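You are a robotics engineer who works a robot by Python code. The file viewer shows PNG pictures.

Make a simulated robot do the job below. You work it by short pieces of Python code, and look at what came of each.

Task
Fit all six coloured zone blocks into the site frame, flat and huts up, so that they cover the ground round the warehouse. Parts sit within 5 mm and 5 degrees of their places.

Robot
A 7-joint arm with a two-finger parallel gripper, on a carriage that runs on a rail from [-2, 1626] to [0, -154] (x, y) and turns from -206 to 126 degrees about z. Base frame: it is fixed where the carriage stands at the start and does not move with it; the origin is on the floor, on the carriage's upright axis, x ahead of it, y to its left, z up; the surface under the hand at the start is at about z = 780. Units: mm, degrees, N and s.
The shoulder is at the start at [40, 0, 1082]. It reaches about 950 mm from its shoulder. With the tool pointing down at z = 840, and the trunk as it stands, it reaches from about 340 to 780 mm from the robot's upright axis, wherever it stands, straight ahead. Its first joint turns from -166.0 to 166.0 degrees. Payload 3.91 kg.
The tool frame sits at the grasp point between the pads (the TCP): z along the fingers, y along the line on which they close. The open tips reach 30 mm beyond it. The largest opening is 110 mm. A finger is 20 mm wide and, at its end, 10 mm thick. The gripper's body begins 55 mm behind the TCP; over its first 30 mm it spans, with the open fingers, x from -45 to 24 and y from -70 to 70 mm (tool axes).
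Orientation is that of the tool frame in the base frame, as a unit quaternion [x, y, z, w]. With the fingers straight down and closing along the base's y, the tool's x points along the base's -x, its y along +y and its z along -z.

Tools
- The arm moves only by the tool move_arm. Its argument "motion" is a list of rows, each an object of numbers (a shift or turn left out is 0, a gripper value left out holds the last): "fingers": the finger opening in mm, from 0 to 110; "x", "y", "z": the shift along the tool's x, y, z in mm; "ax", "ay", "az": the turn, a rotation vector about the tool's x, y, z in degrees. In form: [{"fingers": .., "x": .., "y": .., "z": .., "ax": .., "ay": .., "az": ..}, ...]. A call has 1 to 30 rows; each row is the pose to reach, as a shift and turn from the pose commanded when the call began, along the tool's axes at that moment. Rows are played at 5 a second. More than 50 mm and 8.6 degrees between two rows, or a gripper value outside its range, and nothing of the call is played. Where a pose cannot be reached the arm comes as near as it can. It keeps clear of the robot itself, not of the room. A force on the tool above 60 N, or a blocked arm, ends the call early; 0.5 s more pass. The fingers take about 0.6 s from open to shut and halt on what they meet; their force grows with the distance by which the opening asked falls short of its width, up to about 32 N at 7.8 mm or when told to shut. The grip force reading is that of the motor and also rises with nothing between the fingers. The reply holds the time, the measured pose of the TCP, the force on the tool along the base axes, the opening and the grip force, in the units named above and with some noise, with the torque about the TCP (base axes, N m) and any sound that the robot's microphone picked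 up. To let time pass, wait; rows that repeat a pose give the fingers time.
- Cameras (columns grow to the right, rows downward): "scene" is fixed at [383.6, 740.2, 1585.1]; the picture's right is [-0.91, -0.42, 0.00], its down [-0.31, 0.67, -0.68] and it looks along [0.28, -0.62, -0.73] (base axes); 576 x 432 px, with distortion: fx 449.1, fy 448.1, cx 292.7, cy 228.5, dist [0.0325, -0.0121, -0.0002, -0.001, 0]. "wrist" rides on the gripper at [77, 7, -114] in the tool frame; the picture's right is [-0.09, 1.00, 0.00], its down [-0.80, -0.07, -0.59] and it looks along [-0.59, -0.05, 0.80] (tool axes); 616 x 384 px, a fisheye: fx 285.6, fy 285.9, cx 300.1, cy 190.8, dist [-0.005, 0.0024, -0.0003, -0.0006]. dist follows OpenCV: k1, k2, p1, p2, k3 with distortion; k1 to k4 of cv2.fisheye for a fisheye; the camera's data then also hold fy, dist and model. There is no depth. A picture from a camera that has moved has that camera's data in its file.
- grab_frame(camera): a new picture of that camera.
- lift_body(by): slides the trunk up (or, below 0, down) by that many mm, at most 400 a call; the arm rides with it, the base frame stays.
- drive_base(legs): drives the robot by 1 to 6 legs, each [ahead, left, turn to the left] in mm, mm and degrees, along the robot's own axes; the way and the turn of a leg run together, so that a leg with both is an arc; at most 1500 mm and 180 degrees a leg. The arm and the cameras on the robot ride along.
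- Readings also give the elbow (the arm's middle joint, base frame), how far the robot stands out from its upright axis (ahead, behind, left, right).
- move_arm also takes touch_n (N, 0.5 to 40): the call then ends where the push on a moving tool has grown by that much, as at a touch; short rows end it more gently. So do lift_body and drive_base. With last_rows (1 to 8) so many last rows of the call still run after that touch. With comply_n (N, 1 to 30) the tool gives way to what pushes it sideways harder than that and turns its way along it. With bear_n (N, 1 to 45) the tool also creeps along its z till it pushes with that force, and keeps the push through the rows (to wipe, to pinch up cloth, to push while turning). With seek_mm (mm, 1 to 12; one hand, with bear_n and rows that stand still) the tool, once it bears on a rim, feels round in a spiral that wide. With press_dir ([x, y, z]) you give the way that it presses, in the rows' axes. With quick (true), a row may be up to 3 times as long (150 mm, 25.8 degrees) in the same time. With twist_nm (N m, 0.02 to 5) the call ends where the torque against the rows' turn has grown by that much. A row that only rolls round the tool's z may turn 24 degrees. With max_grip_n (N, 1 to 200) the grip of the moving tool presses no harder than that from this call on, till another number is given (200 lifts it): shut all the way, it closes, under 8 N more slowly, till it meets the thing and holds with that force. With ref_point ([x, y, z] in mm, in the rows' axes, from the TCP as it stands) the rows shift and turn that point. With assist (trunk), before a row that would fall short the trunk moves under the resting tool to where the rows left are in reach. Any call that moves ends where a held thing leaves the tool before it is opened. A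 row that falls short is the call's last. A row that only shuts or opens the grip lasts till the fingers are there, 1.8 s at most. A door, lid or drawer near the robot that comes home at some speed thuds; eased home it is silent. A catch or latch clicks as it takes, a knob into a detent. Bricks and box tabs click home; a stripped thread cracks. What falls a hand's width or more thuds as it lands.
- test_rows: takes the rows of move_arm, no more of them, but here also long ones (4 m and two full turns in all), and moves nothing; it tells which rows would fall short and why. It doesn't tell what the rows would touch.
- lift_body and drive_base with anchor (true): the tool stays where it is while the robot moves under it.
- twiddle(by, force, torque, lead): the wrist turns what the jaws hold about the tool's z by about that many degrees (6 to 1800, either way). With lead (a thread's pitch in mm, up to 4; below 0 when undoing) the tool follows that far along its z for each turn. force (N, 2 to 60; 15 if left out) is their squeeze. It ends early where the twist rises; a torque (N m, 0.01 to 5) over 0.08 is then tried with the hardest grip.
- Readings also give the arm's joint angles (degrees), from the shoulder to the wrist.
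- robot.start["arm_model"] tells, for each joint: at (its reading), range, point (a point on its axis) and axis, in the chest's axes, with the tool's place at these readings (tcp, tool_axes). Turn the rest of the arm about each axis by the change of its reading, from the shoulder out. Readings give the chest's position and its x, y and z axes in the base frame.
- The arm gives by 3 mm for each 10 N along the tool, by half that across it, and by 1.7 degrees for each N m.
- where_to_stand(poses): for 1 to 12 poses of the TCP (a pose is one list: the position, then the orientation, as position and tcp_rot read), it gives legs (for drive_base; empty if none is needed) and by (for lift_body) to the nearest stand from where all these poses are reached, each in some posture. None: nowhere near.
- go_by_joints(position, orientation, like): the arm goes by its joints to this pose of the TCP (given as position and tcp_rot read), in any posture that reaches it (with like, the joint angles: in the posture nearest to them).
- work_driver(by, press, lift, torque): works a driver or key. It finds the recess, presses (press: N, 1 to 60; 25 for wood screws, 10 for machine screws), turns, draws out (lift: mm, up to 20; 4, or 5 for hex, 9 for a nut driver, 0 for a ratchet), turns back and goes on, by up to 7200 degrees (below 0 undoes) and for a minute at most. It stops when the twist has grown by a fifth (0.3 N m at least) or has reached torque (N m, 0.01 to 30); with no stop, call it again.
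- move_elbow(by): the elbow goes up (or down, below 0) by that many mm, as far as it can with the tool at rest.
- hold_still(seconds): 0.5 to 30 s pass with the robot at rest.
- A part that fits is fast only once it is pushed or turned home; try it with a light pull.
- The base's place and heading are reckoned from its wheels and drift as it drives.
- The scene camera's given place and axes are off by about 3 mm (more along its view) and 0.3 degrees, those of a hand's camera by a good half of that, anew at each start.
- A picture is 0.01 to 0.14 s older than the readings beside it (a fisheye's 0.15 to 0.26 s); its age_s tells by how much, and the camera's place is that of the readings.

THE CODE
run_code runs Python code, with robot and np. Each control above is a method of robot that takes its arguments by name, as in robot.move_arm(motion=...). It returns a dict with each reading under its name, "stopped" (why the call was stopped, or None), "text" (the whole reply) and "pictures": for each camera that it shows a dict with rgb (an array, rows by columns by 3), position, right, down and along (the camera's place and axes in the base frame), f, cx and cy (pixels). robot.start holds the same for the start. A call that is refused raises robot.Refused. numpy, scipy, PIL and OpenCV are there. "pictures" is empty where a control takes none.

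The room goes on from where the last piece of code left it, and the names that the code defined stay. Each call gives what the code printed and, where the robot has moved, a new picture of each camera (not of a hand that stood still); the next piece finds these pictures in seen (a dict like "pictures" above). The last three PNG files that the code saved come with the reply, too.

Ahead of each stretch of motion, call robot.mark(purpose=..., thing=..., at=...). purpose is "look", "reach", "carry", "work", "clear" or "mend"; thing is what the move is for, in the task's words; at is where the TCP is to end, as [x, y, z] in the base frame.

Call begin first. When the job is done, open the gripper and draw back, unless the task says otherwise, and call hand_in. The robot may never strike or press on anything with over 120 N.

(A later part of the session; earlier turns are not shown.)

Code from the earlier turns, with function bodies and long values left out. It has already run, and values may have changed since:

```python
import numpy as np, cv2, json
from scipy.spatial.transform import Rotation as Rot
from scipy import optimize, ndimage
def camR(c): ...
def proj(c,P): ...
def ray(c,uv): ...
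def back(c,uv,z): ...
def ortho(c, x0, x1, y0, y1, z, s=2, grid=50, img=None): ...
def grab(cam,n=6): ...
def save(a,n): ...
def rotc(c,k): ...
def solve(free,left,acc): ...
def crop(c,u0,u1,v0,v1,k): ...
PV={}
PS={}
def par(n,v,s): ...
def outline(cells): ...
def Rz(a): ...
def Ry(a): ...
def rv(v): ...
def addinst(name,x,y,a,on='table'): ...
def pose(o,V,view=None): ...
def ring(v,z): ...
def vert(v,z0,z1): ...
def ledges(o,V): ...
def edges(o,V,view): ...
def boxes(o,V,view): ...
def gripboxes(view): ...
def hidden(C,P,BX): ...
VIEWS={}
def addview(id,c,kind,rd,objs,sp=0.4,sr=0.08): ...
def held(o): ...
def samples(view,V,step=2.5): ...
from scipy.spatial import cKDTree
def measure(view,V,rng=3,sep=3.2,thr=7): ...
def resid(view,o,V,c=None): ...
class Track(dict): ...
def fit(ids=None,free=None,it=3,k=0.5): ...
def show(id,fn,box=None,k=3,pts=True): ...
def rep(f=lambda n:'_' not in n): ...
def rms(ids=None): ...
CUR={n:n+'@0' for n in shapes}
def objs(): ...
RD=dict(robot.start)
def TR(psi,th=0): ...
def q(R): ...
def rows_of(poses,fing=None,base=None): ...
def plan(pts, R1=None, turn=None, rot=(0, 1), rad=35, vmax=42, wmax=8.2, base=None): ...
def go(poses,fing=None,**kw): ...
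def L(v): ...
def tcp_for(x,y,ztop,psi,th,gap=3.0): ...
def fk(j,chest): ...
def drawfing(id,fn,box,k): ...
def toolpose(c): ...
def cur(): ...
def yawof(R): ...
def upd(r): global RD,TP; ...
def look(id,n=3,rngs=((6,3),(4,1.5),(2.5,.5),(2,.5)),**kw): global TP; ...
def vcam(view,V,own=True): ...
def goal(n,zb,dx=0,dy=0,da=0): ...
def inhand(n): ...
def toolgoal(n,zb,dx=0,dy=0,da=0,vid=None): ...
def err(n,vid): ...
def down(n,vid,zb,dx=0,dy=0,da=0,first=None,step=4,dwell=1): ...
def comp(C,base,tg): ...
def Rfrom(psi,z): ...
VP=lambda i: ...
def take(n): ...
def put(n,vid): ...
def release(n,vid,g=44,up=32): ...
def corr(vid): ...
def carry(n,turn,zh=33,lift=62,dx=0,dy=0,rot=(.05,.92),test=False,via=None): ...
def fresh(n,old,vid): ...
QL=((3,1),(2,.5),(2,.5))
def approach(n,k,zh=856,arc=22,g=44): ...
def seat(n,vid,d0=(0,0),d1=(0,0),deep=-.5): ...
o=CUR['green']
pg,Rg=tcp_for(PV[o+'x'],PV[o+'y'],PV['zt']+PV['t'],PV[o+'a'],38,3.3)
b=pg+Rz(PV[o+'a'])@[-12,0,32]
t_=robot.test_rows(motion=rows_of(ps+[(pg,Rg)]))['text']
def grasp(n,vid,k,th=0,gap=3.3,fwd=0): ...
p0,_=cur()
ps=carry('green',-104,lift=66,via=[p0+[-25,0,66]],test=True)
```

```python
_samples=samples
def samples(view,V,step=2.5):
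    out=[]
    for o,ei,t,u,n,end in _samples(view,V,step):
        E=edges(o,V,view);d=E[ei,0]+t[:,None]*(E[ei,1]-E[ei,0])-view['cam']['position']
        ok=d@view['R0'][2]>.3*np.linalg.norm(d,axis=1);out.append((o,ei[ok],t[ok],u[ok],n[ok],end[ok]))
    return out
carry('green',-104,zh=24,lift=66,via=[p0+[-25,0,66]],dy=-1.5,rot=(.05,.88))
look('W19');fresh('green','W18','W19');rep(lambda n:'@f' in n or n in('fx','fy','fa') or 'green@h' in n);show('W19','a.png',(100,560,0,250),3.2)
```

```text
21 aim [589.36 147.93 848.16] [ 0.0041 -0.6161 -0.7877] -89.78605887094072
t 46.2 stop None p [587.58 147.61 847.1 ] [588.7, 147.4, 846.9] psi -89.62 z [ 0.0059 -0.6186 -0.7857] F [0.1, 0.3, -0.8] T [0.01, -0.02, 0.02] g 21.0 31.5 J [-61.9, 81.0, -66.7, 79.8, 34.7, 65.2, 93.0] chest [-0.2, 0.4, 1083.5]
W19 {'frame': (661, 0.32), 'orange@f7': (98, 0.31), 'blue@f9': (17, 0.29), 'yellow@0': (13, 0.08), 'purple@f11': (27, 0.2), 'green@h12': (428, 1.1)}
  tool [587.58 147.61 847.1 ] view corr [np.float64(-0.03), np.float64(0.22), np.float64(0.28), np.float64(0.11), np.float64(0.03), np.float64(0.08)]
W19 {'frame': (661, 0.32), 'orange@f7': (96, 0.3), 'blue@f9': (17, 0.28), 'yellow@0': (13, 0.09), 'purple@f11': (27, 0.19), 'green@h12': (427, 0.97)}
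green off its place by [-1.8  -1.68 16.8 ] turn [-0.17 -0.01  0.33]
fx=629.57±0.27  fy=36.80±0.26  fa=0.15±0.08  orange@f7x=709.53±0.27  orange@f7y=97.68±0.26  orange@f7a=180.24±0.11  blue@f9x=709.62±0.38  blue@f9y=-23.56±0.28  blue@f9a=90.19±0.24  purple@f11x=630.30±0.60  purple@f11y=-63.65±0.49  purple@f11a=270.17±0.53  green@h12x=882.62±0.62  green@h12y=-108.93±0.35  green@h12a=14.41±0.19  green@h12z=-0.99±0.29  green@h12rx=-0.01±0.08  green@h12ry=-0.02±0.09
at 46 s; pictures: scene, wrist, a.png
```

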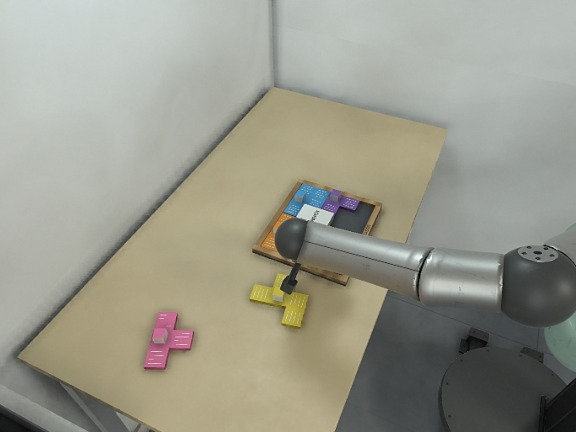

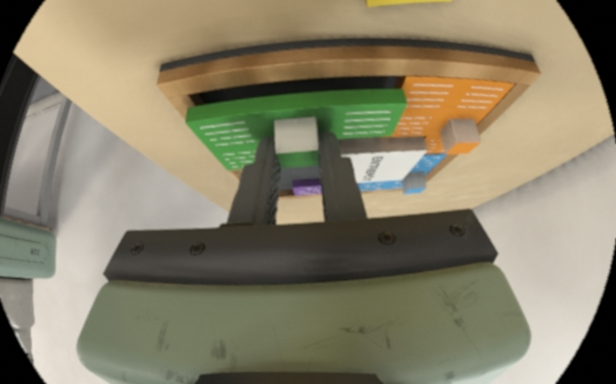

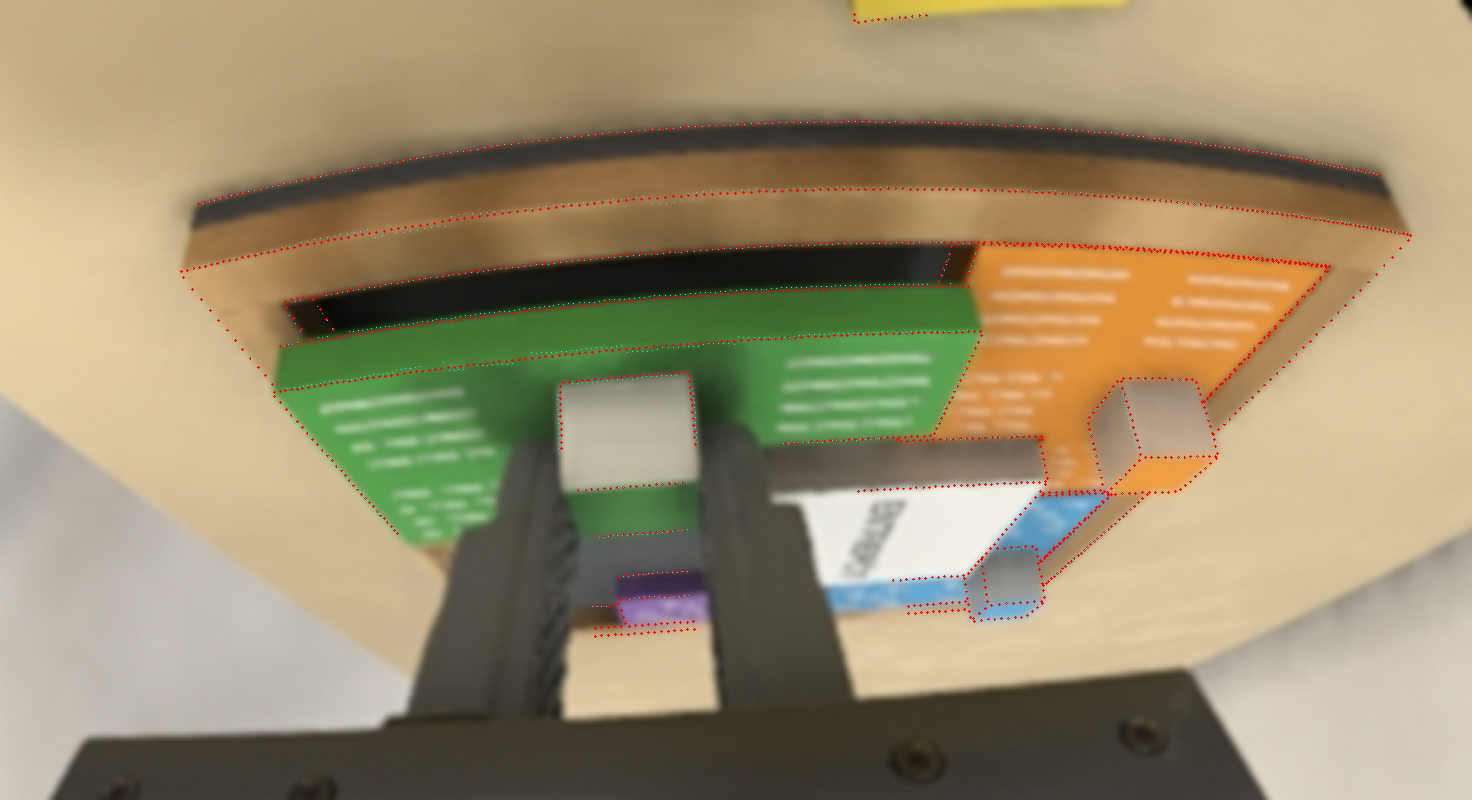

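```python
h=CUR['green'];v=VIEWS['W19']
def byedge(v,o):
    r=resid(v,o,PV);ei=v['meas'][o][0];print({int(e):(int((ei==e).sum()),round(float(np.median(r[ei==e])),2)) for e in np.unique(ei)})
byedge(v,h)
PS[h+'rx']=(0,.3);PS[h+'ry']=(0,2)
for i in range(3): measure(v,PV,2.5);fit(it=1,k=.8)
byedge(v,h);byedge(v,'frame');rms(['W19']);rep(lambda n:h in n);err('green','W19')
save(np.vstack([crop(VIEWS['W18']['cam'],170,420,70,190,6),crop(v['cam'],170,420,70,190,6)]),'b.png')
show('W19','a.png',(170,420,60,190),6)
```

```text
{0: (36, 0.14), 3: (22, -0.07), 4: (20, 0.21), 5: (134, -0.53), 11: (127, -0.89), 13: (19, -0.12), 15: (22, 0.08), 19: (22, 0.62), 20: (13, -0.85), 23: (12, 0.66)}
{0: (36, 0.24), 3: (17, -0.19), 4: (20, 0.31), 5: (136, -0.25), 11: (126, -0.56), 13: (20, -0.13), 15: (22, 0.22), 19: (23, 0.85), 20: (13, -0.55), 23: (12, 0.74)}
{2: (110, 0.3), 3: (3, -0.69), 4: (4, 0.05), 7: (3, -0.13), 9: (70, -0.08), 10: (195, -0.33), 11: (14, 0.2), 14: (198, -0.03), 16: (13, -0.22), 17: (8, -0.3), 18: (38, -0.46), 26: (4, -0.31)}
W19 {'frame': (660, 0.31), 'orange@f7': (97, 0.29), 'blue@f9': (17, 0.31), 'yellow@0': (13, 0.08), 'purple@f11': (27, 0.18), 'green@h12': (425, 0.72)}
green@h12x=882.17±0.62  green@h12y=-109.13±0.35  green@h12a=14.45±0.17  green@h12z=-0.93±0.29  green@h12rx=0.05±0.10  green@h12ry=-0.08±0.17
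green off its place by [-1.8  -1.14 16.95] turn [-0.21 -0.05  0.33]
at 46 s; pictures: b.png, a.png
```

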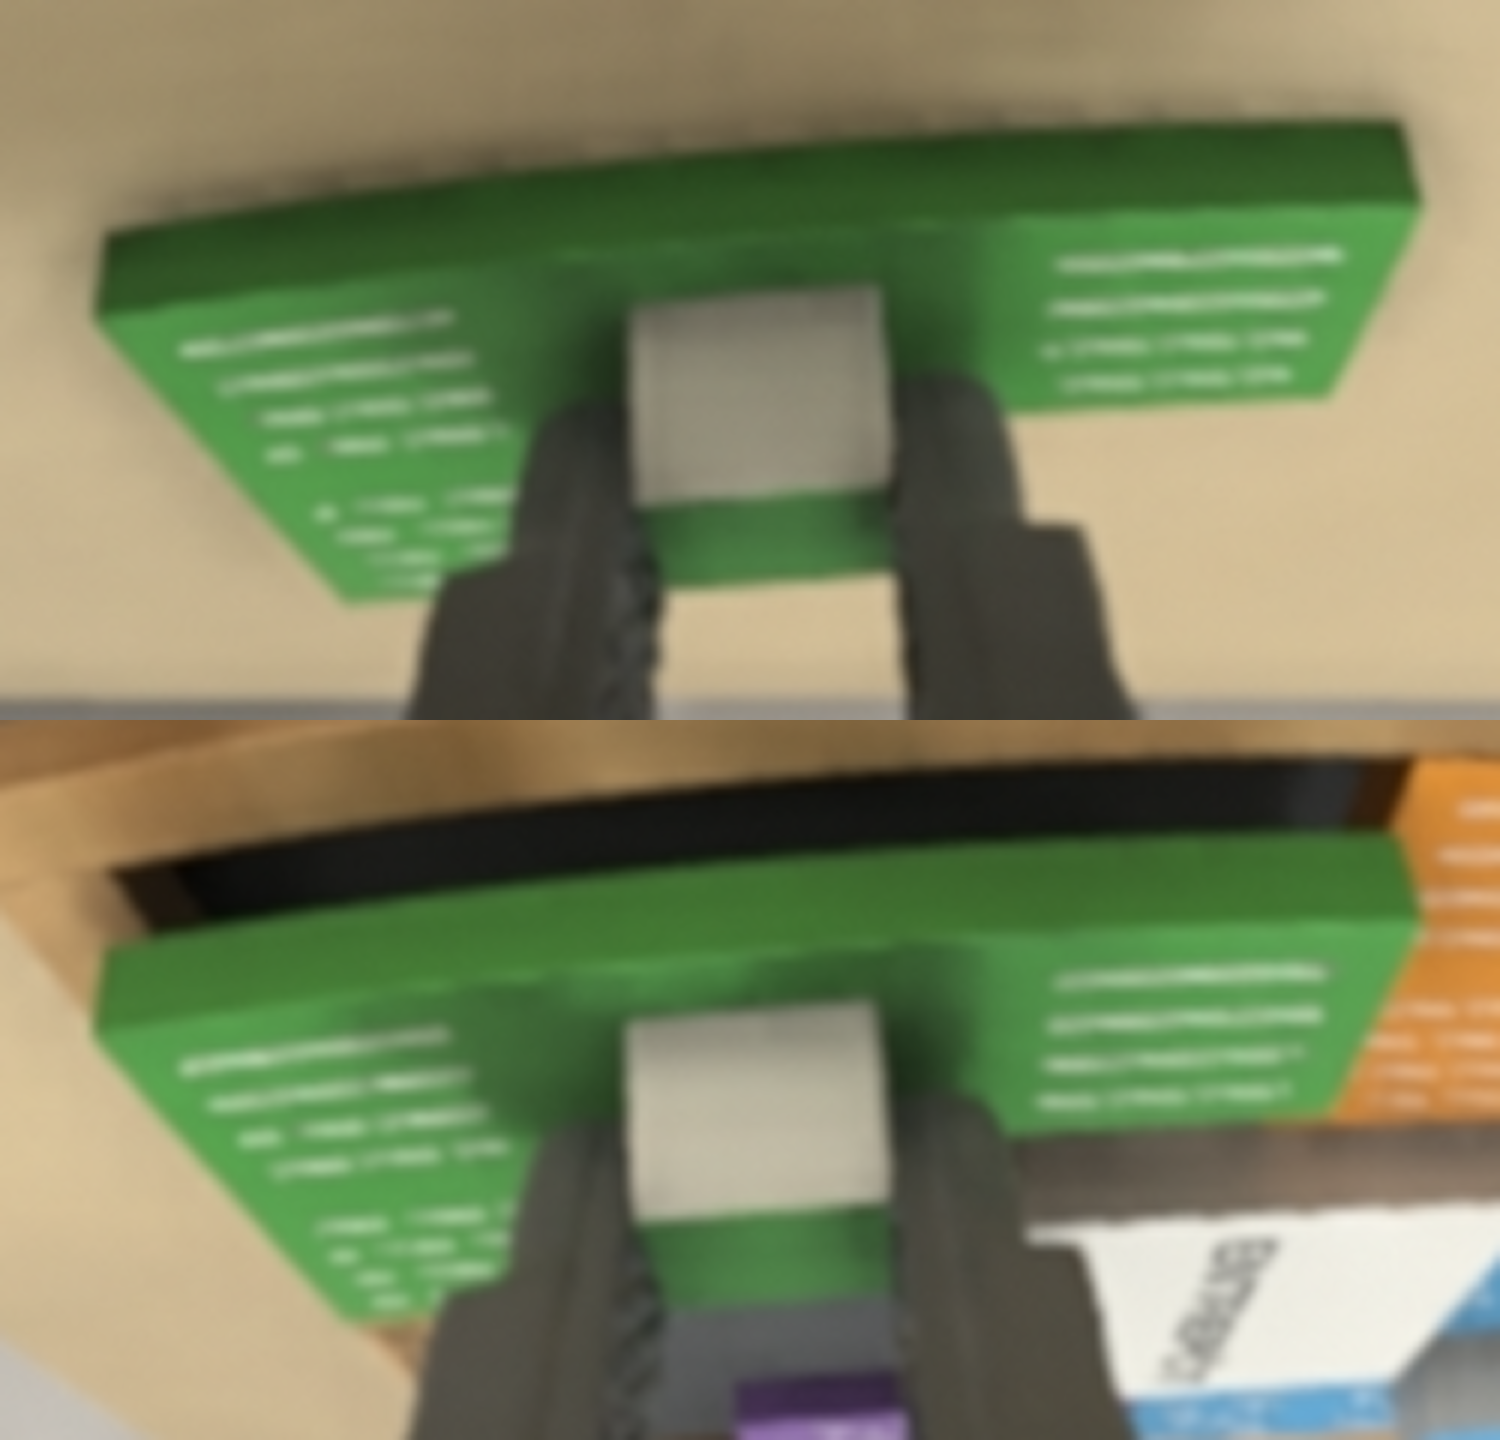

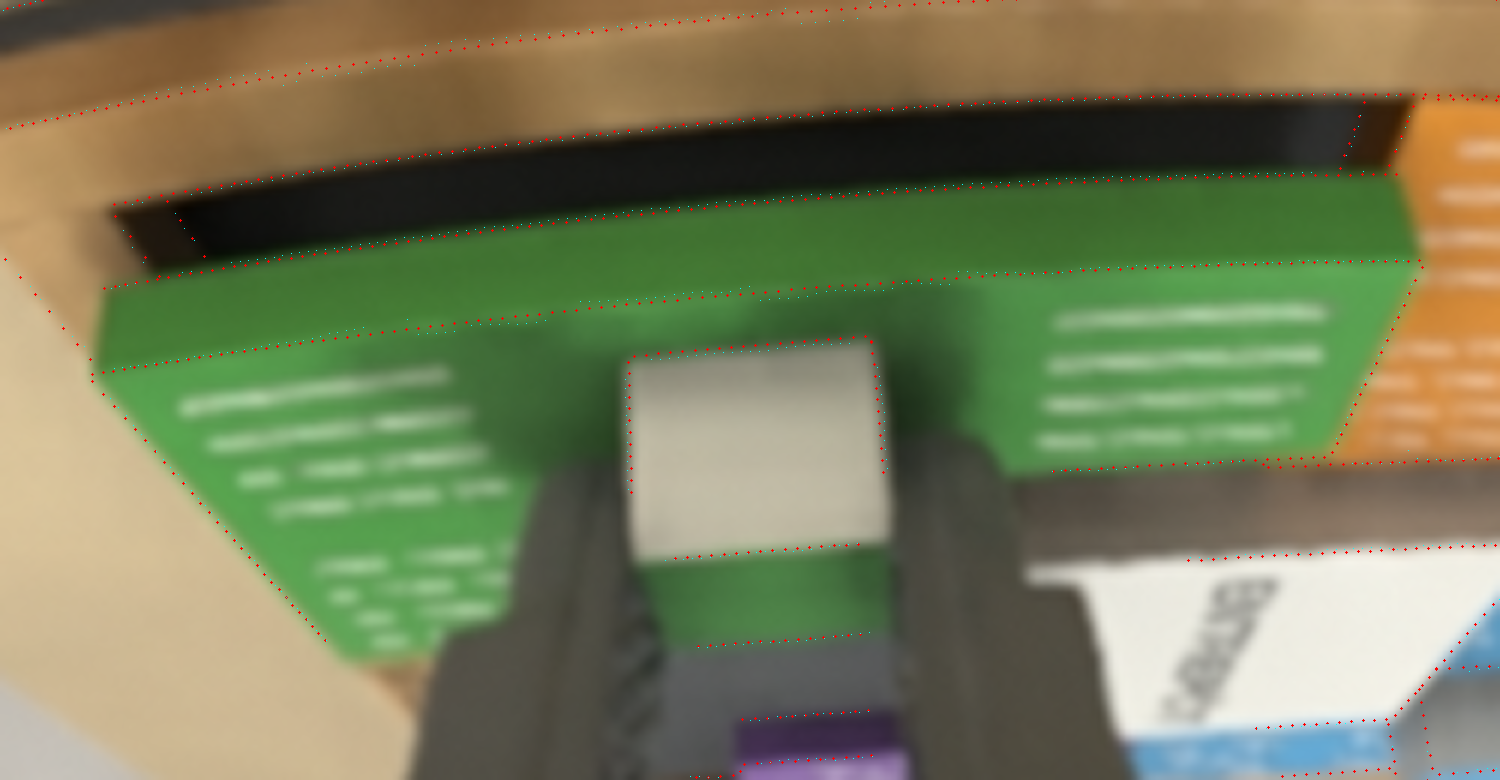

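```python
GAM=2.2
def measure(view,V,rng=3,sep=3.2,thr=7):
    S=samples(view,V,1.5);img=(np.asarray(view['cam']['rgb'],np.float32)/255)**GAM
    allu=np.concatenate([s[3] for s in S]);ids=np.concatenate([s[1]+1000*k for k,s in enumerate(S)]);view['meas']={}
    if len(allu)==0: return
    tr=cKDTree(allu)
    for k,(o,ei,t,u,n,end) in enumerate(S):
        if len(u)==0 or o in view['skip']: continue
        dd,ii=tr.query(u,k=min(16,len(allu)));near=np.where(ids[ii]!=(ei+1000*k)[:,None],dd,99).min(1)
        s_=np.arange(-rng-2,rng+2.01,.25);q_=(u[:,None]+s_[None,:,None]*n[:,None]).astype(np.float32)
        tg=np.c_[n[:,1],-n[:,0]].astype(np.float32)
        pr=np.mean([cv2.remap(img,q_[...,0]+a*tg[:,:1],q_[...,1]+a*tg[:,1:],cv2.INTER_CUBIC) for a in(-.7,0,.7)],0)
        pr=pr*(255/GAM*np.maximum(pr.mean(1,keepdims=True),.01)**(1/GAM-1))
        g=np.linalg.norm(ndimage.gaussian_filter1d(pr,2.6,axis=1,order=1,mode='nearest'),axis=2)*4
        lim=np.minimum(rng,np.maximum(near*.5,1.5));gm=np.where(np.abs(s_)[None]<=lim[:,None],g,0);j=gm.argmax(1).clip(1,len(s_)-2);r=np.arange(len(u))
        a,b,c_=g[r,j-1],g[r,j],g[r,j+1];ok=(b>=a)&(b>=c_)&(b>thr)&(near>sep)&(end>2)
        off=s_[j]+.25*.5*(a-c_)/(a-2*b+c_-1e-9)
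        if ok.sum()<3: continue
        cnt=np.bincount(ei[ok],minlength=ei.max()+1)[ei[ok]]
        wt=1/np.sqrt(0.3**2+cnt*0.12**2)*np.minimum(1,b[ok]/15)
        if view['kind']=='scene': wt*=.7
        view['meas'][o]=(ei[ok],t[ok],(u+off[:,None]*n)[ok],n[ok],wt)
def total(): return 1.48*np.median(np.abs(np.concatenate([resid(v,o,PV) for v in VIEWS.values() for o in v['meas']])))
print(total());PS[h+'ry']=(0,.3)
for i in range(3):
    for v in VIEWS.values(): measure(v,PV,2)
    fit(it=2);print(total())
rep(lambda n:'_' not in n and('@' not in n or '@f' in n or h in n));rms(['W19']);err('green','W19');err('purple','W16');err('blue','W11');err('orange','W6') if False else 0
```

```text
0.20166598633624278
0.19302434549335637
0.18244490630845953
0.18128955742712566
zt=779.55±0.96  t=10.01±0.04  w=21.71±0.03  hh=19.83±0.05  p=40.00±0.04  c=0.59±0.03  fx=629.65±0.26  fy=36.98±0.26  fa=0.10±0.08  fA=201.57±0.28  fB=241.51±0.29  fb=13.52±0.05  zf=6.04±0.09  zr=15.78±0.08  wW=78.54±0.10  wH=27.67±0.12  wdx=-0.06±0.10  wdy=-0.11±0.07  sc0=0.18±1.67  sc3=0.21±0.13  wr0=0.60±0.41  wr3=-0.27±0.10  sc1=-1.54±1.83  sc4=-0.17±0.13  wr1=1.04±0.71  wr4=-0.01±0.11  sc2=0.64±2.92  sc5=0.15±0.08  wr2=1.58±0.78  wr5=-0.07±0.07  wrf=-0.55±0.14  wrcx=-0.65±0.55  wrcy=-0.12±0.43  wrk=0.41±0.07  wras=-0.31±0.06  scf=0.10±0.30  sccx=-0.14±0.88  sccy=-0.30±0.89  sck=-0.11±0.48  scas=0.03±0.09  orange@f7x=709.64±0.26  orange@f7y=97.69±0.26  orange@f7a=180.15±0.11  blue@f9x=709.73±0.36  blue@f9y=-23.83±0.31  blue@f9a=90.01±0.34  purple@f11x=629.88±0.41  purple@f11y=-63.61±0.49  purple@f11a=270.13±0.53  green@h12x=882.33±0.61  green@h12y=-108.86±0.35  green@h12a=14.77±0.18  green@h12z=-0.92±0.29  green@h12rx=-0.00±0.10  green@h12ry=0.18±0.16
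W19 {'frame': (632, 0.19), 'orange@f7': (93, 0.35), 'blue@f9': (17, 0.25), 'yellow@0': (13, 0.07), 'purple@f11': (28, 0.24), 'green@h12': (417, 0.46)}
green off its place by [-1.89 -1.72 16.98] turn [-0.2   0.04  0.57]
purple off its place by [-625.24  -61.49 -746.97] turn [ -0.37 179.57   0.67]
blue off its place by [-715.84  -17.39 -737.42] turn [-8.9000e-01 -1.7954e+02  1.0000e-01]
at 46 s; pictures: none, as the robot has not moved
```

```python
go(down('green','W19',19,0,-1.2,.1),touch_n=4)
look('W20',rngs=QL);err('green','W20');show('W20','a.png',(100,560,0,250),3.2)
```

```text
aim [589.55 147.98 843.12] psi -90.09 [ 0.0013 -0.6159 -0.7878]
t 47.0 stop None p [589.56 148.66 843.65] [590.3, 146.4, 843.0] psi -90.21 z [ 3.000e-04 -6.172e-01 -7.868e-01] F [0.1, 0.2, -0.9] T [-0.01, -0.03, -0.01] g 21.0 31.6 J [-61.4, 81.4, -66.5, 79.0, 34.9, 65.6, 93.7] chest [-0.3, 0.4, 1083.5]
W20 {'frame': (650, 0.18), 'orange@f7': (96, 0.46), 'blue@f9': (17, 0.35), 'yellow@0': (59, 0.1), 'purple@f11': (28, 0.17), 'green@h12': (403, 0.51)}
  tool [589.56 148.66 843.65] view corr [np.float64(0.37), np.float64(-0.75), np.float64(-0.76), np.float64(-0.19), np.float64(0.16), np.float64(-0.07)]
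green off its place by [ 0.43 -2.01 12.63] turn [-0.11  0.01 -0.01]
at 47 s; pictures: scene, wrist, a.png
```

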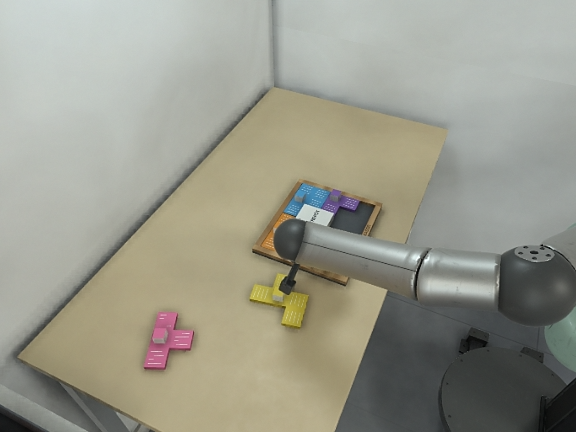

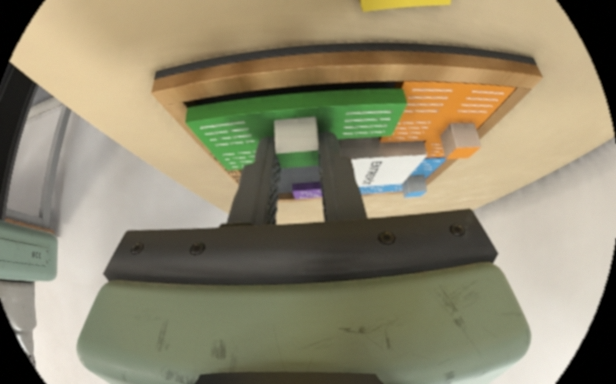

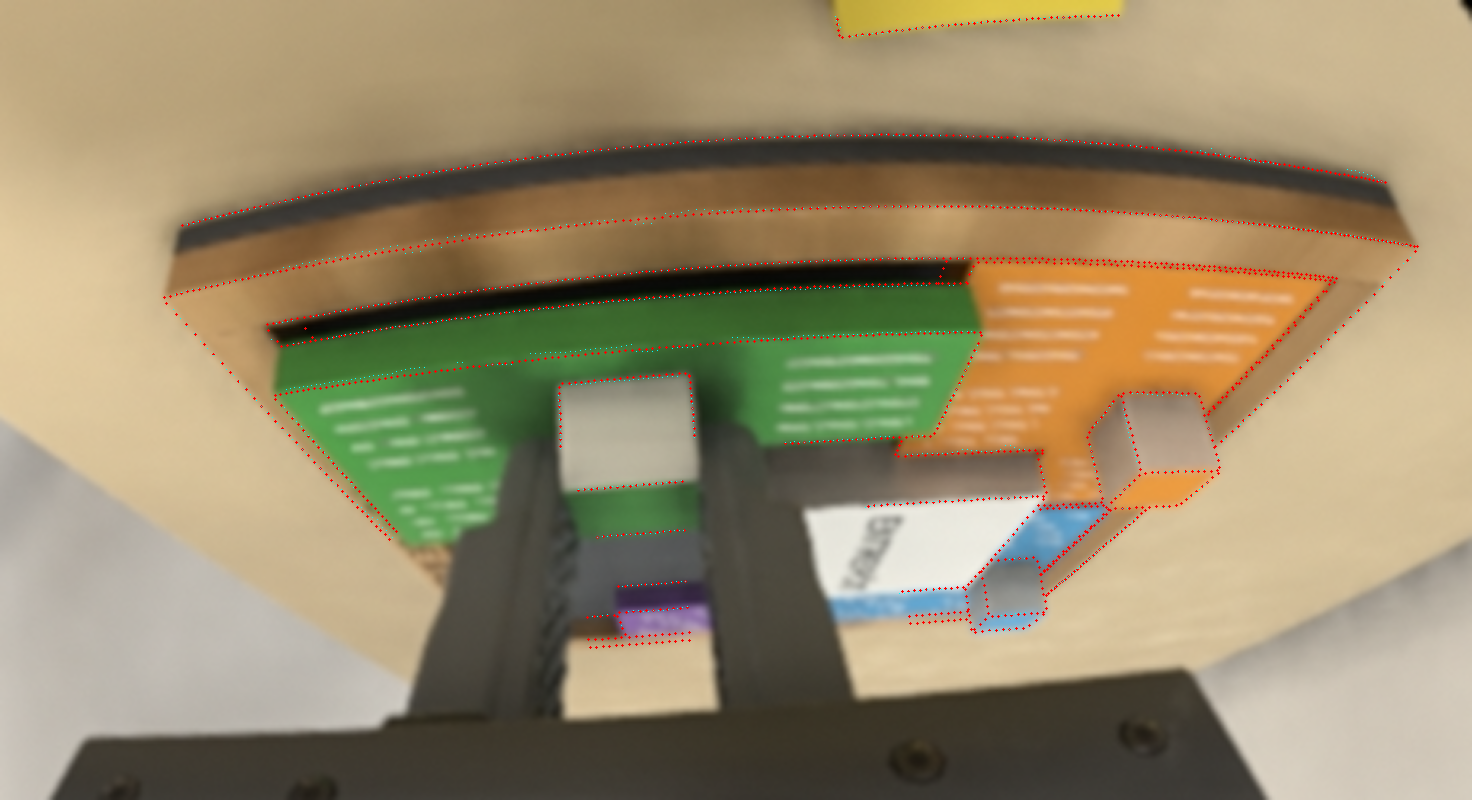

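```python
def seat(n,vid,d0=(0,0),d1=(0,0),deep=-.7):
    ps=[toolgoal(n,16.5,*d0,vid=vid),toolgoal(n,13,*d0,vid=vid),toolgoal(n,9.5,*d1,vid=vid),toolgoal(n,PV['zf']+deep+.7,*d1,vid=vid),toolgoal(n,PV['zf']+deep,*d1,vid=vid)]
    print('aim',ps[-1][0].round(2));return go(ps+ps[-1:],touch_n=4)
seat('green','W20',(-.1,-1.5),(-.4,.9))
look('W21',rngs=QL);err('green','W21');show('W21','a.png',(100,560,0,250),3.2)
```

```text
aim [588.71 151.49 830.34]
t 48.4 stop None p [590.   149.03 831.15] [589.8, 149.6, 831.8] psi -89.93 z [ 0.0032 -0.6189 -0.7854] F [0.5, -2.7, 1.9] T [-0.06, 0.06, 0.09] g 21.0 32.4 J [-61.3, 82.5, -65.8, 78.3, 35.1, 65.1, 94.4] chest [-0.4, 0.2, 1083.5]
W21 {'frame': (545, 0.31), 'orange@f7': (113, 0.36), 'blue@f9': (12, 0.42), 'yellow@0': (74, 0.17), 'purple@f11': (29, 0.21), 'green@h12': (110, 0.2)}
  tool [590.   149.03 831.15] view corr [np.float64(-1.05), np.float64(0.98), np.float64(-0.76), np.float64(-0.15), np.float64(0.21), np.float64(-0.13)]
green off its place by [-0.64  0.34  0.11] turn [-0.17  0.11  0.26]
at 48 s; pictures: scene, wrist, a.png
```

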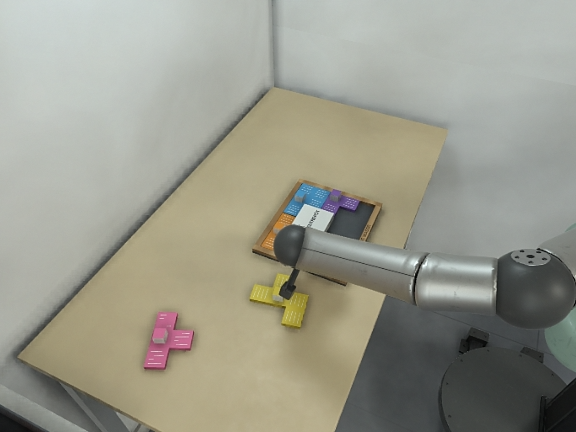

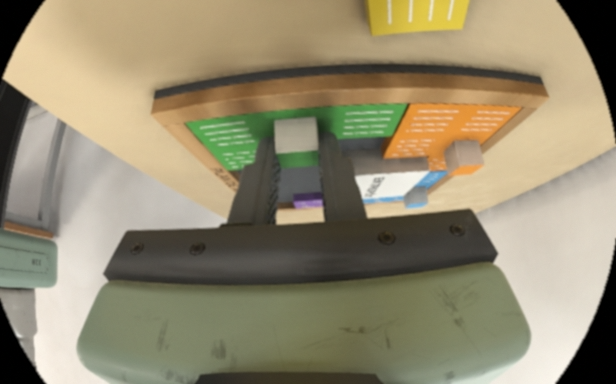

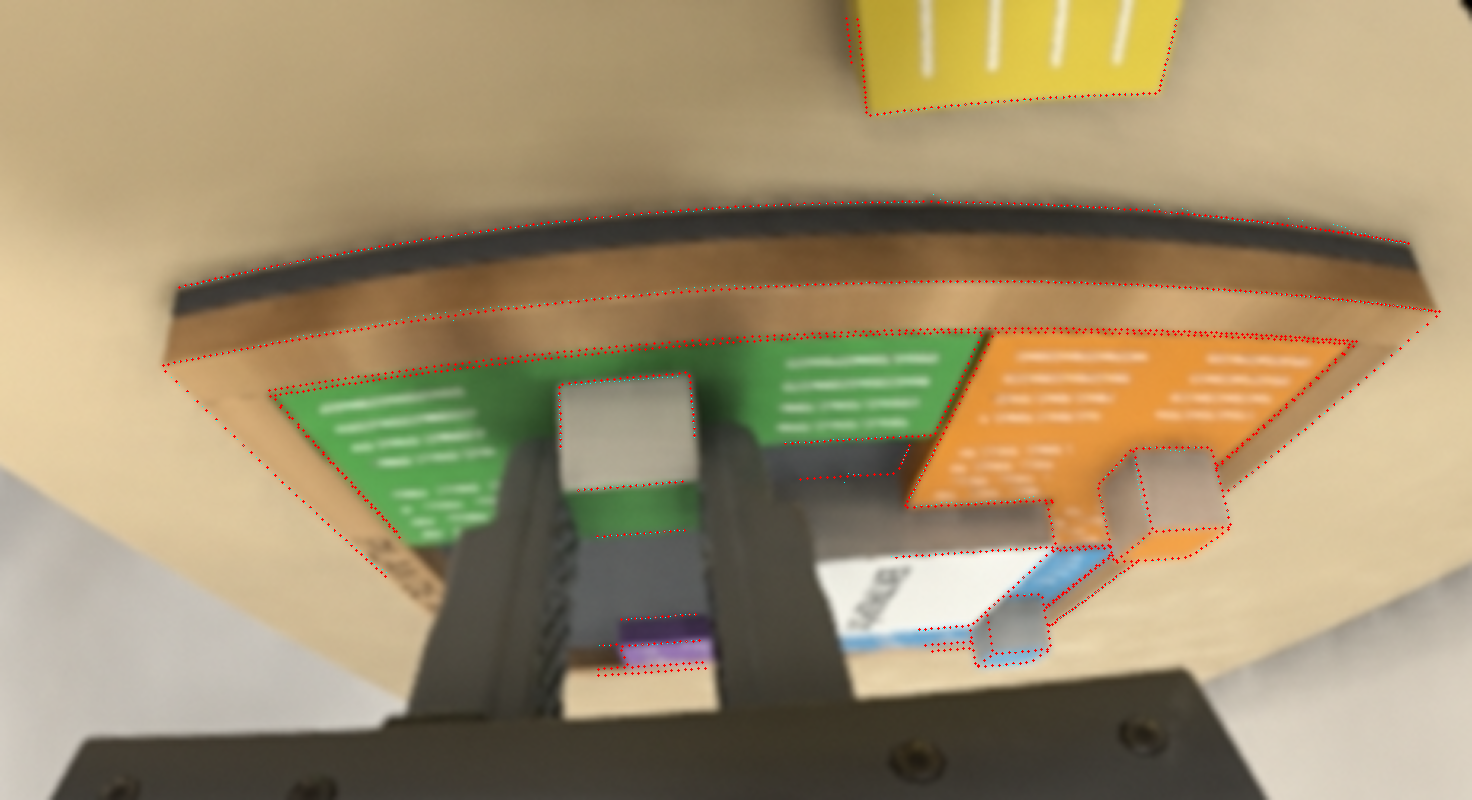

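```python
release('green','W21',up=36)
o=CUR['pink'];rep(lambda n:'pink' in n)
def pinkplan(th,k=-2):
    psi=PV[o+'a']+90*k;pg,Rg=tcp_for(PV[o+'x'],PV[o+'y'],PV['zt']+PV['t'],psi,th,3.3);pg=pg+Rz(psi)@[5*np.sign(th),0,0];p0,_=cur()
    b=pg+Rz(PV[o+'a'])@[-12,0,32];ps=plan([(p0+b)/2+[0,0,25],b],Rg,rad=300);return ps,pg,Rg
for th in(-38,-42):
    ps,pg,Rg=pinkplan(th);print(th,len(ps),robot.test_rows(motion=rows_of(ps+[(pg,Rg)]))['text'])
    pp,Rp=tcp_for(549.6,-23,796,0,th)
    ps2=plan([pg+[-20,-10,66],pp+[0,0,60],pp],Rp,turn=157,rot=(.05,.88),base=(pg,Rg))
    print(len(ps2),robot.test_rows(motion=rows_of(ps[1::2]+[(pg,Rg)]+ps2[1::2]+ps2[-1:]))['text'])
print(RD['text'])
```

```text
green off its place by [-0.64  0.34  0.11] turn [-0.17  0.11  0.26]
t 49.7 stop None p [589.44 150.26 865.  ] [589.6, 148.5, 865.1] psi -89.91 z [ 0.009  -0.6166 -0.7873] F [-0.3, 0.2, 0.2] T [0.04, 0.01, -0.02] g 43.8 0.1 J [-62.2, 79.1, -67.2, 80.0, 33.5, 66.0, 93.1] chest [-0.2, 0.4, 1083.5]
pink@0x=798.03±0.57  pink@0y=445.06±0.57  pink@0a=22.97±0.14
-38 14 would fall short: row 15 (row 15: joint 7 at its end (1 is at the shoulder); short by 23.0 mm and 0.0 degrees; the last pose is in reach with the trunk moved by -50.0 mm; with assist the robot looks for a place from which the rows are in reach)
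24 would fall short: row 8 (row 8: joint 7 at its end (1 is at the shoulder); short by 23.0 mm and 0.0 degrees; another posture of the arm reaches the last pose; with assist the robot looks for a place from which the rows are in reach)
-42 15 every row is in reach
24 every row is in reach
time_s: 49.7
position: [589.6, 148.5, 865.1]
tcp_rot: [0.669, 0.668, -0.227, 0.234]
contact_force: [-0.3, 0.2, 0.2]
wrist_torque: [0.04, 0.01, -0.02]
grip_width: 43.8
grasp_force: 0.1
joint angles: [-62.2, 79.1, -67.2, 80.0, 33.5, 66.0, 93.1]
elbow: [247.1, 314.8, 1139.6]
joints allow a turn about the tool's z of: [90.0, -320.0]
trunk travel left (down, up): [-527.0, 63.0]
robot x, y, heading: [0.6, -0.4, -0.2]
stands out: [645.0, 209.0, 1836.0, 365.0]
chest position: [-0.2, 0.4, 1083.5]
chest axes: [[1.0, 0.0, -0.0001], [0.0, 1.0, 0.0], [0.0001, 0.0, 1.0]]
at 50 s; pictures: scene, wrist
```

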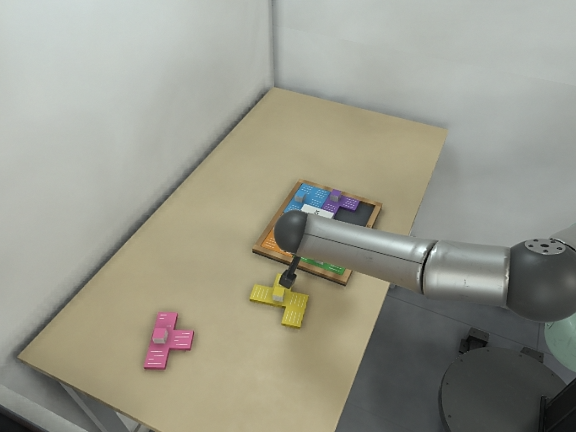

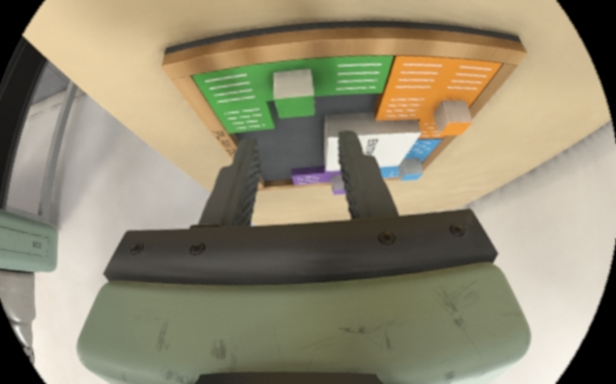

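```python
def ik(p,R,j0,j3):
    def f(j):
        a,b=fk(j,RD['chest position']);return np.r_[a-p,5*Rot.from_matrix(b@R.T).as_rotvec(degrees=True),j[2]-j3]
    r=optimize.least_squares(f,j0);return r.x.round(0),round(r.cost,2)
for th in(-44,):
    ps,pg,Rg=pinkplan(th);pp,Rp=tcp_for(549.6,-23,796,0,th)
    for j3 in(-20,-45,-70): print(ik(pg,Rg,[-40,80,j3,30,20,40,160],j3),ik(pp,Rp,[-20,60,j3,60,20,90,-20],j3))
    print(pg,robot.test_rows(motion=rows_of(ps+[(pg,Rg),(pg+[4,4,-2],Rz(-1)@Rg),(pg+[5,-4,-2],Rg)]))['text'])
    ps2=plan([pg+[-20,-10,66],pp+[0,0,60],pp],Rp,turn=157,rot=(.05,.88),base=(pg,Rg))
    print(len(ps2),robot.test_rows(motion=rows_of(ps[1::2]+[(pg,Rg)]+ps2[1::2]+ps2[-1:]))['text'])
    HP=np.array([[x,y,30] for x in(-10,10) for y in(-32,32)]+[[x,y,-55] for x in(-45,24) for y in(-70,70)]+[[100,7,-105]])
    print([round((p+HP@R.T)[:,2].min()) for p,R in ps+ps2])
```

```text
(array([-37.,  84., -20.,  32.,  17.,  22., 187.]), np.float64(0.0)) (array([ -8.,  72., -20.,  59.,  14.,  96., -11.]), np.float64(0.0))
(array([-43.,  88., -45.,  32.,  54.,  26., 173.]), np.float64(0.0)) (array([-18.,  79., -45.,  59.,  35., 101., -23.]), np.float64(0.0))
(array([-47.,  94., -70.,  32.,  84.,  33., 167.]), np.float64(0.0)) (array([-25.,  90., -70.,  59.,  56., 111., -33.]), np.float64(0.0))
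[784.1161395  439.16326795 821.57107089] every row is in reach
24 every row is in reach
[836, 838, 840, 843, 845, 847, 848, 846, 844, 841, 837, 833, 829, 826, 825, 805, 829, 850, 859, 859, 859, 859, 859, 859, 859, 859, 859, 859, 859, 859, 859, 859, 859, 859, 859, 858, 833, 809, 799]
at 50 s; pictures: scene, wrist
```

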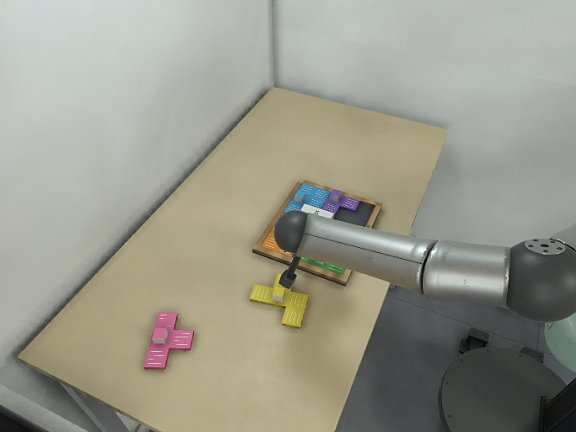

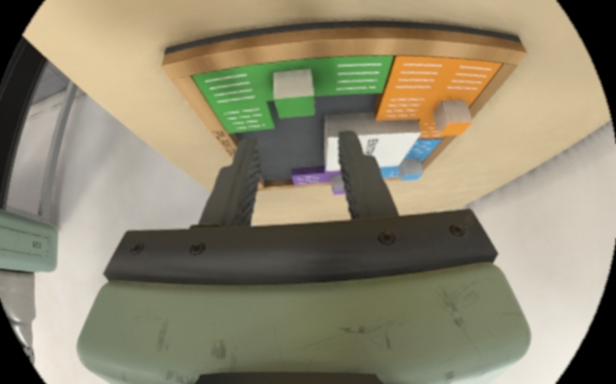

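```python
robot.mark(purpose='reach',thing='pink zone block',at=L(pg))
go(ps+ps[-1:],44)
look('W22');rep(lambda n:'pink' in n);show('W22','a.png',(0,616,0,260),2.4)
```

```text
t 53.1 stop None p [772.85 433.43 853.39] [773.8, 433.0, 853.3] psi -157.55 z [ 0.64    0.2678 -0.7202] F [0.3, -0.2, -0.3] T [-0.01, -0.01, 0.02] g 43.8 0.1 J [-49.8, 85.4, -58.0, 42.9, 76.7, 29.8, 160.5] chest [-0.3, 0.6, 1083.0]
W22 {'frame': (30, 1.27), 'pink@0': (26, 1.18)}
  tool [772.85 433.43 853.39] view corr [np.float64(1.07), np.float64(-1.41), np.float64(-0.79), np.float64(0.5), np.float64(0.0), np.float64(-0.96)]
pink@0x=797.75±0.53  pink@0y=446.11±0.51  pink@0a=23.37±0.13
at 53 s; pictures: scene, wrist, a.png
```

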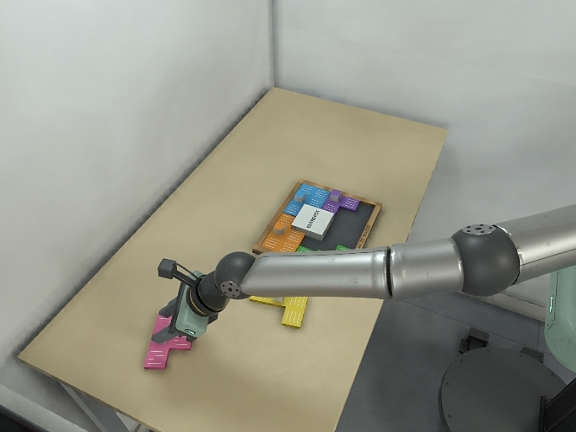

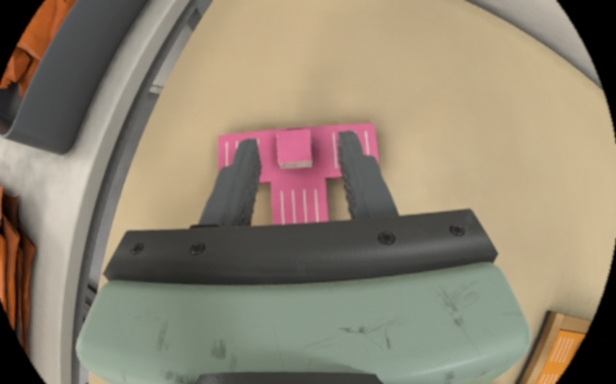

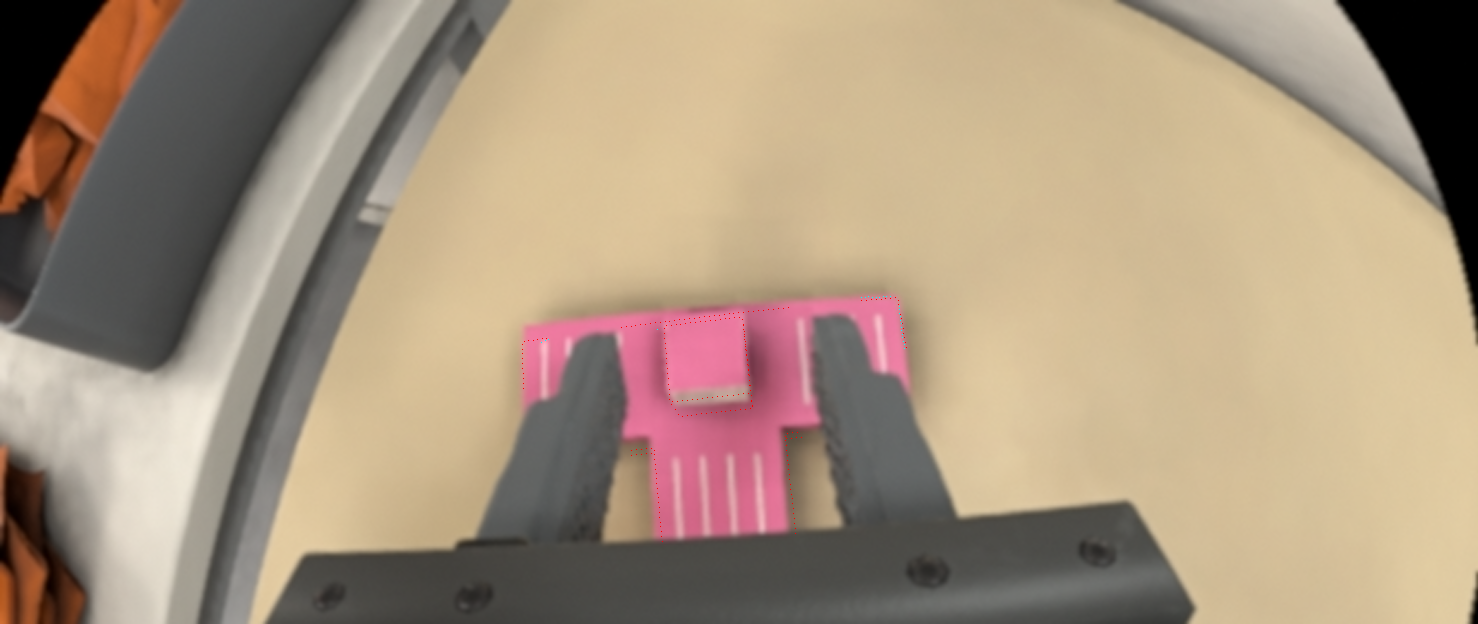

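```python
def samples(view,V,step=2.5):
    out=[]
    for o,ei,t,u,n,end in _samples(view,V,step):
        E=edges(o,V,view);d=E[ei,0]+t[:,None]*(E[ei,1]-E[ei,0])-view['cam']['position']
        ok=d@view['R0'][2]>.3*np.linalg.norm(d,axis=1)
        if view['kind']=='wrist': ok&=(u[:,1]<250)|(u[:,0]<68)|(u[:,0]>545)
        top=np.arange(len(E))
        if o=='frame':
            for a in(4,12,20): top[a:a+4]-=4
        else: m=(len(E)-12)//2;top[m:2*m]-=m;top[2*m+4:2*m+8]-=4
        if len(ei):
            j=top[ei];ut=proj(vcam(view,V,not held(o)),E[j,0]+t[:,None]*(E[j,1]-E[j,0]));ok&=(j==ei)|(np.abs(((ut-u)*n).sum(1))>1.0)
        out.append((o,ei[ok],t[ok],u[ok],n[ok],end[ok]))
    return out
def refit(id,rngs=((5,3),(4,1.5),(2.5,.5),(2,.5)),loose=1):
    v=VIEWS[id];v['meas']={}
    for i in range(6): PV[f'{id}_{i}']=0;PS[f'{id}_{i}']=(0,loose*(1 if i<3 else .22))
    fit(it=2)
    for rng,k in rngs: measure(v,PV,rng);fit([id],free=lambda n:n.startswith(id+'_') or any(held(o) and n.startswith(o) for o in v['objs']),k=k,it=2)
    fit(it=1);rms([id]);print(corr(id).round(2))
VIEWS['W22']['skip']=[x for x in objs() if 'pink' not in x]
refit('W22',loose=2);rep(lambda n:'pink' in n);show('W22','a.png',(150,450,80,250),5)
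```

```text
W22 {'pink@0': (83, 0.25)}
[-4.63 -1.87 13.88  0.55  0.6  -0.87]
pink@0x=798.46±0.55  pink@0y=445.35±0.55  pink@0a=23.02±0.13
at 53 s; pictures: a.png
```

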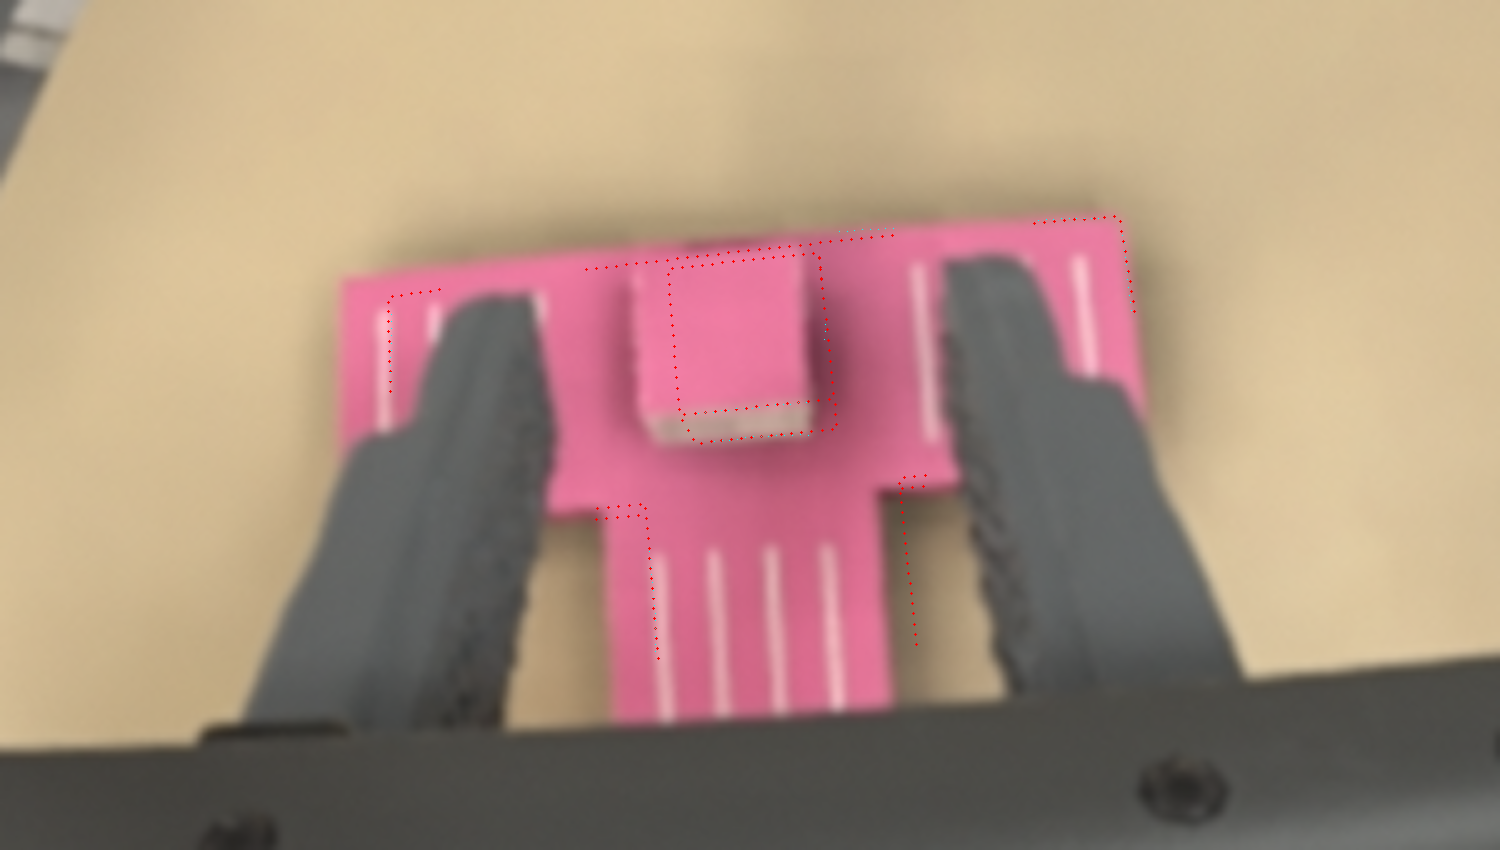

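```python
v=VIEWS['W22'];v['meas']={}
for i in range(6): PV[f'W22_{i}']=0;PS[f'W22_{i}']=(0,3 if i<3 else 1.)
fit(it=3)
uv=np.array([[218,135.2],[373.6,122.6],[270.6,181.6],[325.2,177.2]]);Ec=edges(CUR['pink'],PV,v)[:8,0]
u0=proj(vcam(v,PV),Ec);j=np.linalg.norm(uv[:,None]-u0[None],axis=2).argmin(1);print((u0[j]-uv).round(1))
def f_(x):
    for i in range(6): PV[f'W22_{i}']=x[i]
    return np.r_[(proj(vcam(v,PV),Ec[j])-uv).ravel()*2,x[:3]/3,x[3:]/1]
f_(optimize.least_squares(f_,np.zeros(6),diff_step=None).x);print(corr('W22').round(2))
for i in range(3): measure(v,PV,2);fit(it=1)
rms(['W22']);print(corr('W22').round(2));rep(lambda n:'pink' in n);show('W22','a.png',(150,450,80,250),5)
print(toolpose(seen['wrist'])[0],np.abs(seen['wrist']['rgb']-v['cam']['rgb']).max())
```

```text
[[3.1 3.8]
 [4.1 2.3]
 [4.6 2.9]
 [4.6 2.8]]
[-0.74 -3.42  0.23 -0.41  0.25  0.55]
W22 {'pink@0': (175, 0.18)}
[ 0.31 -3.82  0.72 -0.37  1.03  0.78]
pink@0x=798.07±0.56  pink@0y=445.17±0.56  pink@0a=22.97±0.14
[772.84539302 433.43210737 853.385234  ] 23.0
at 53 s; pictures: a.png
```

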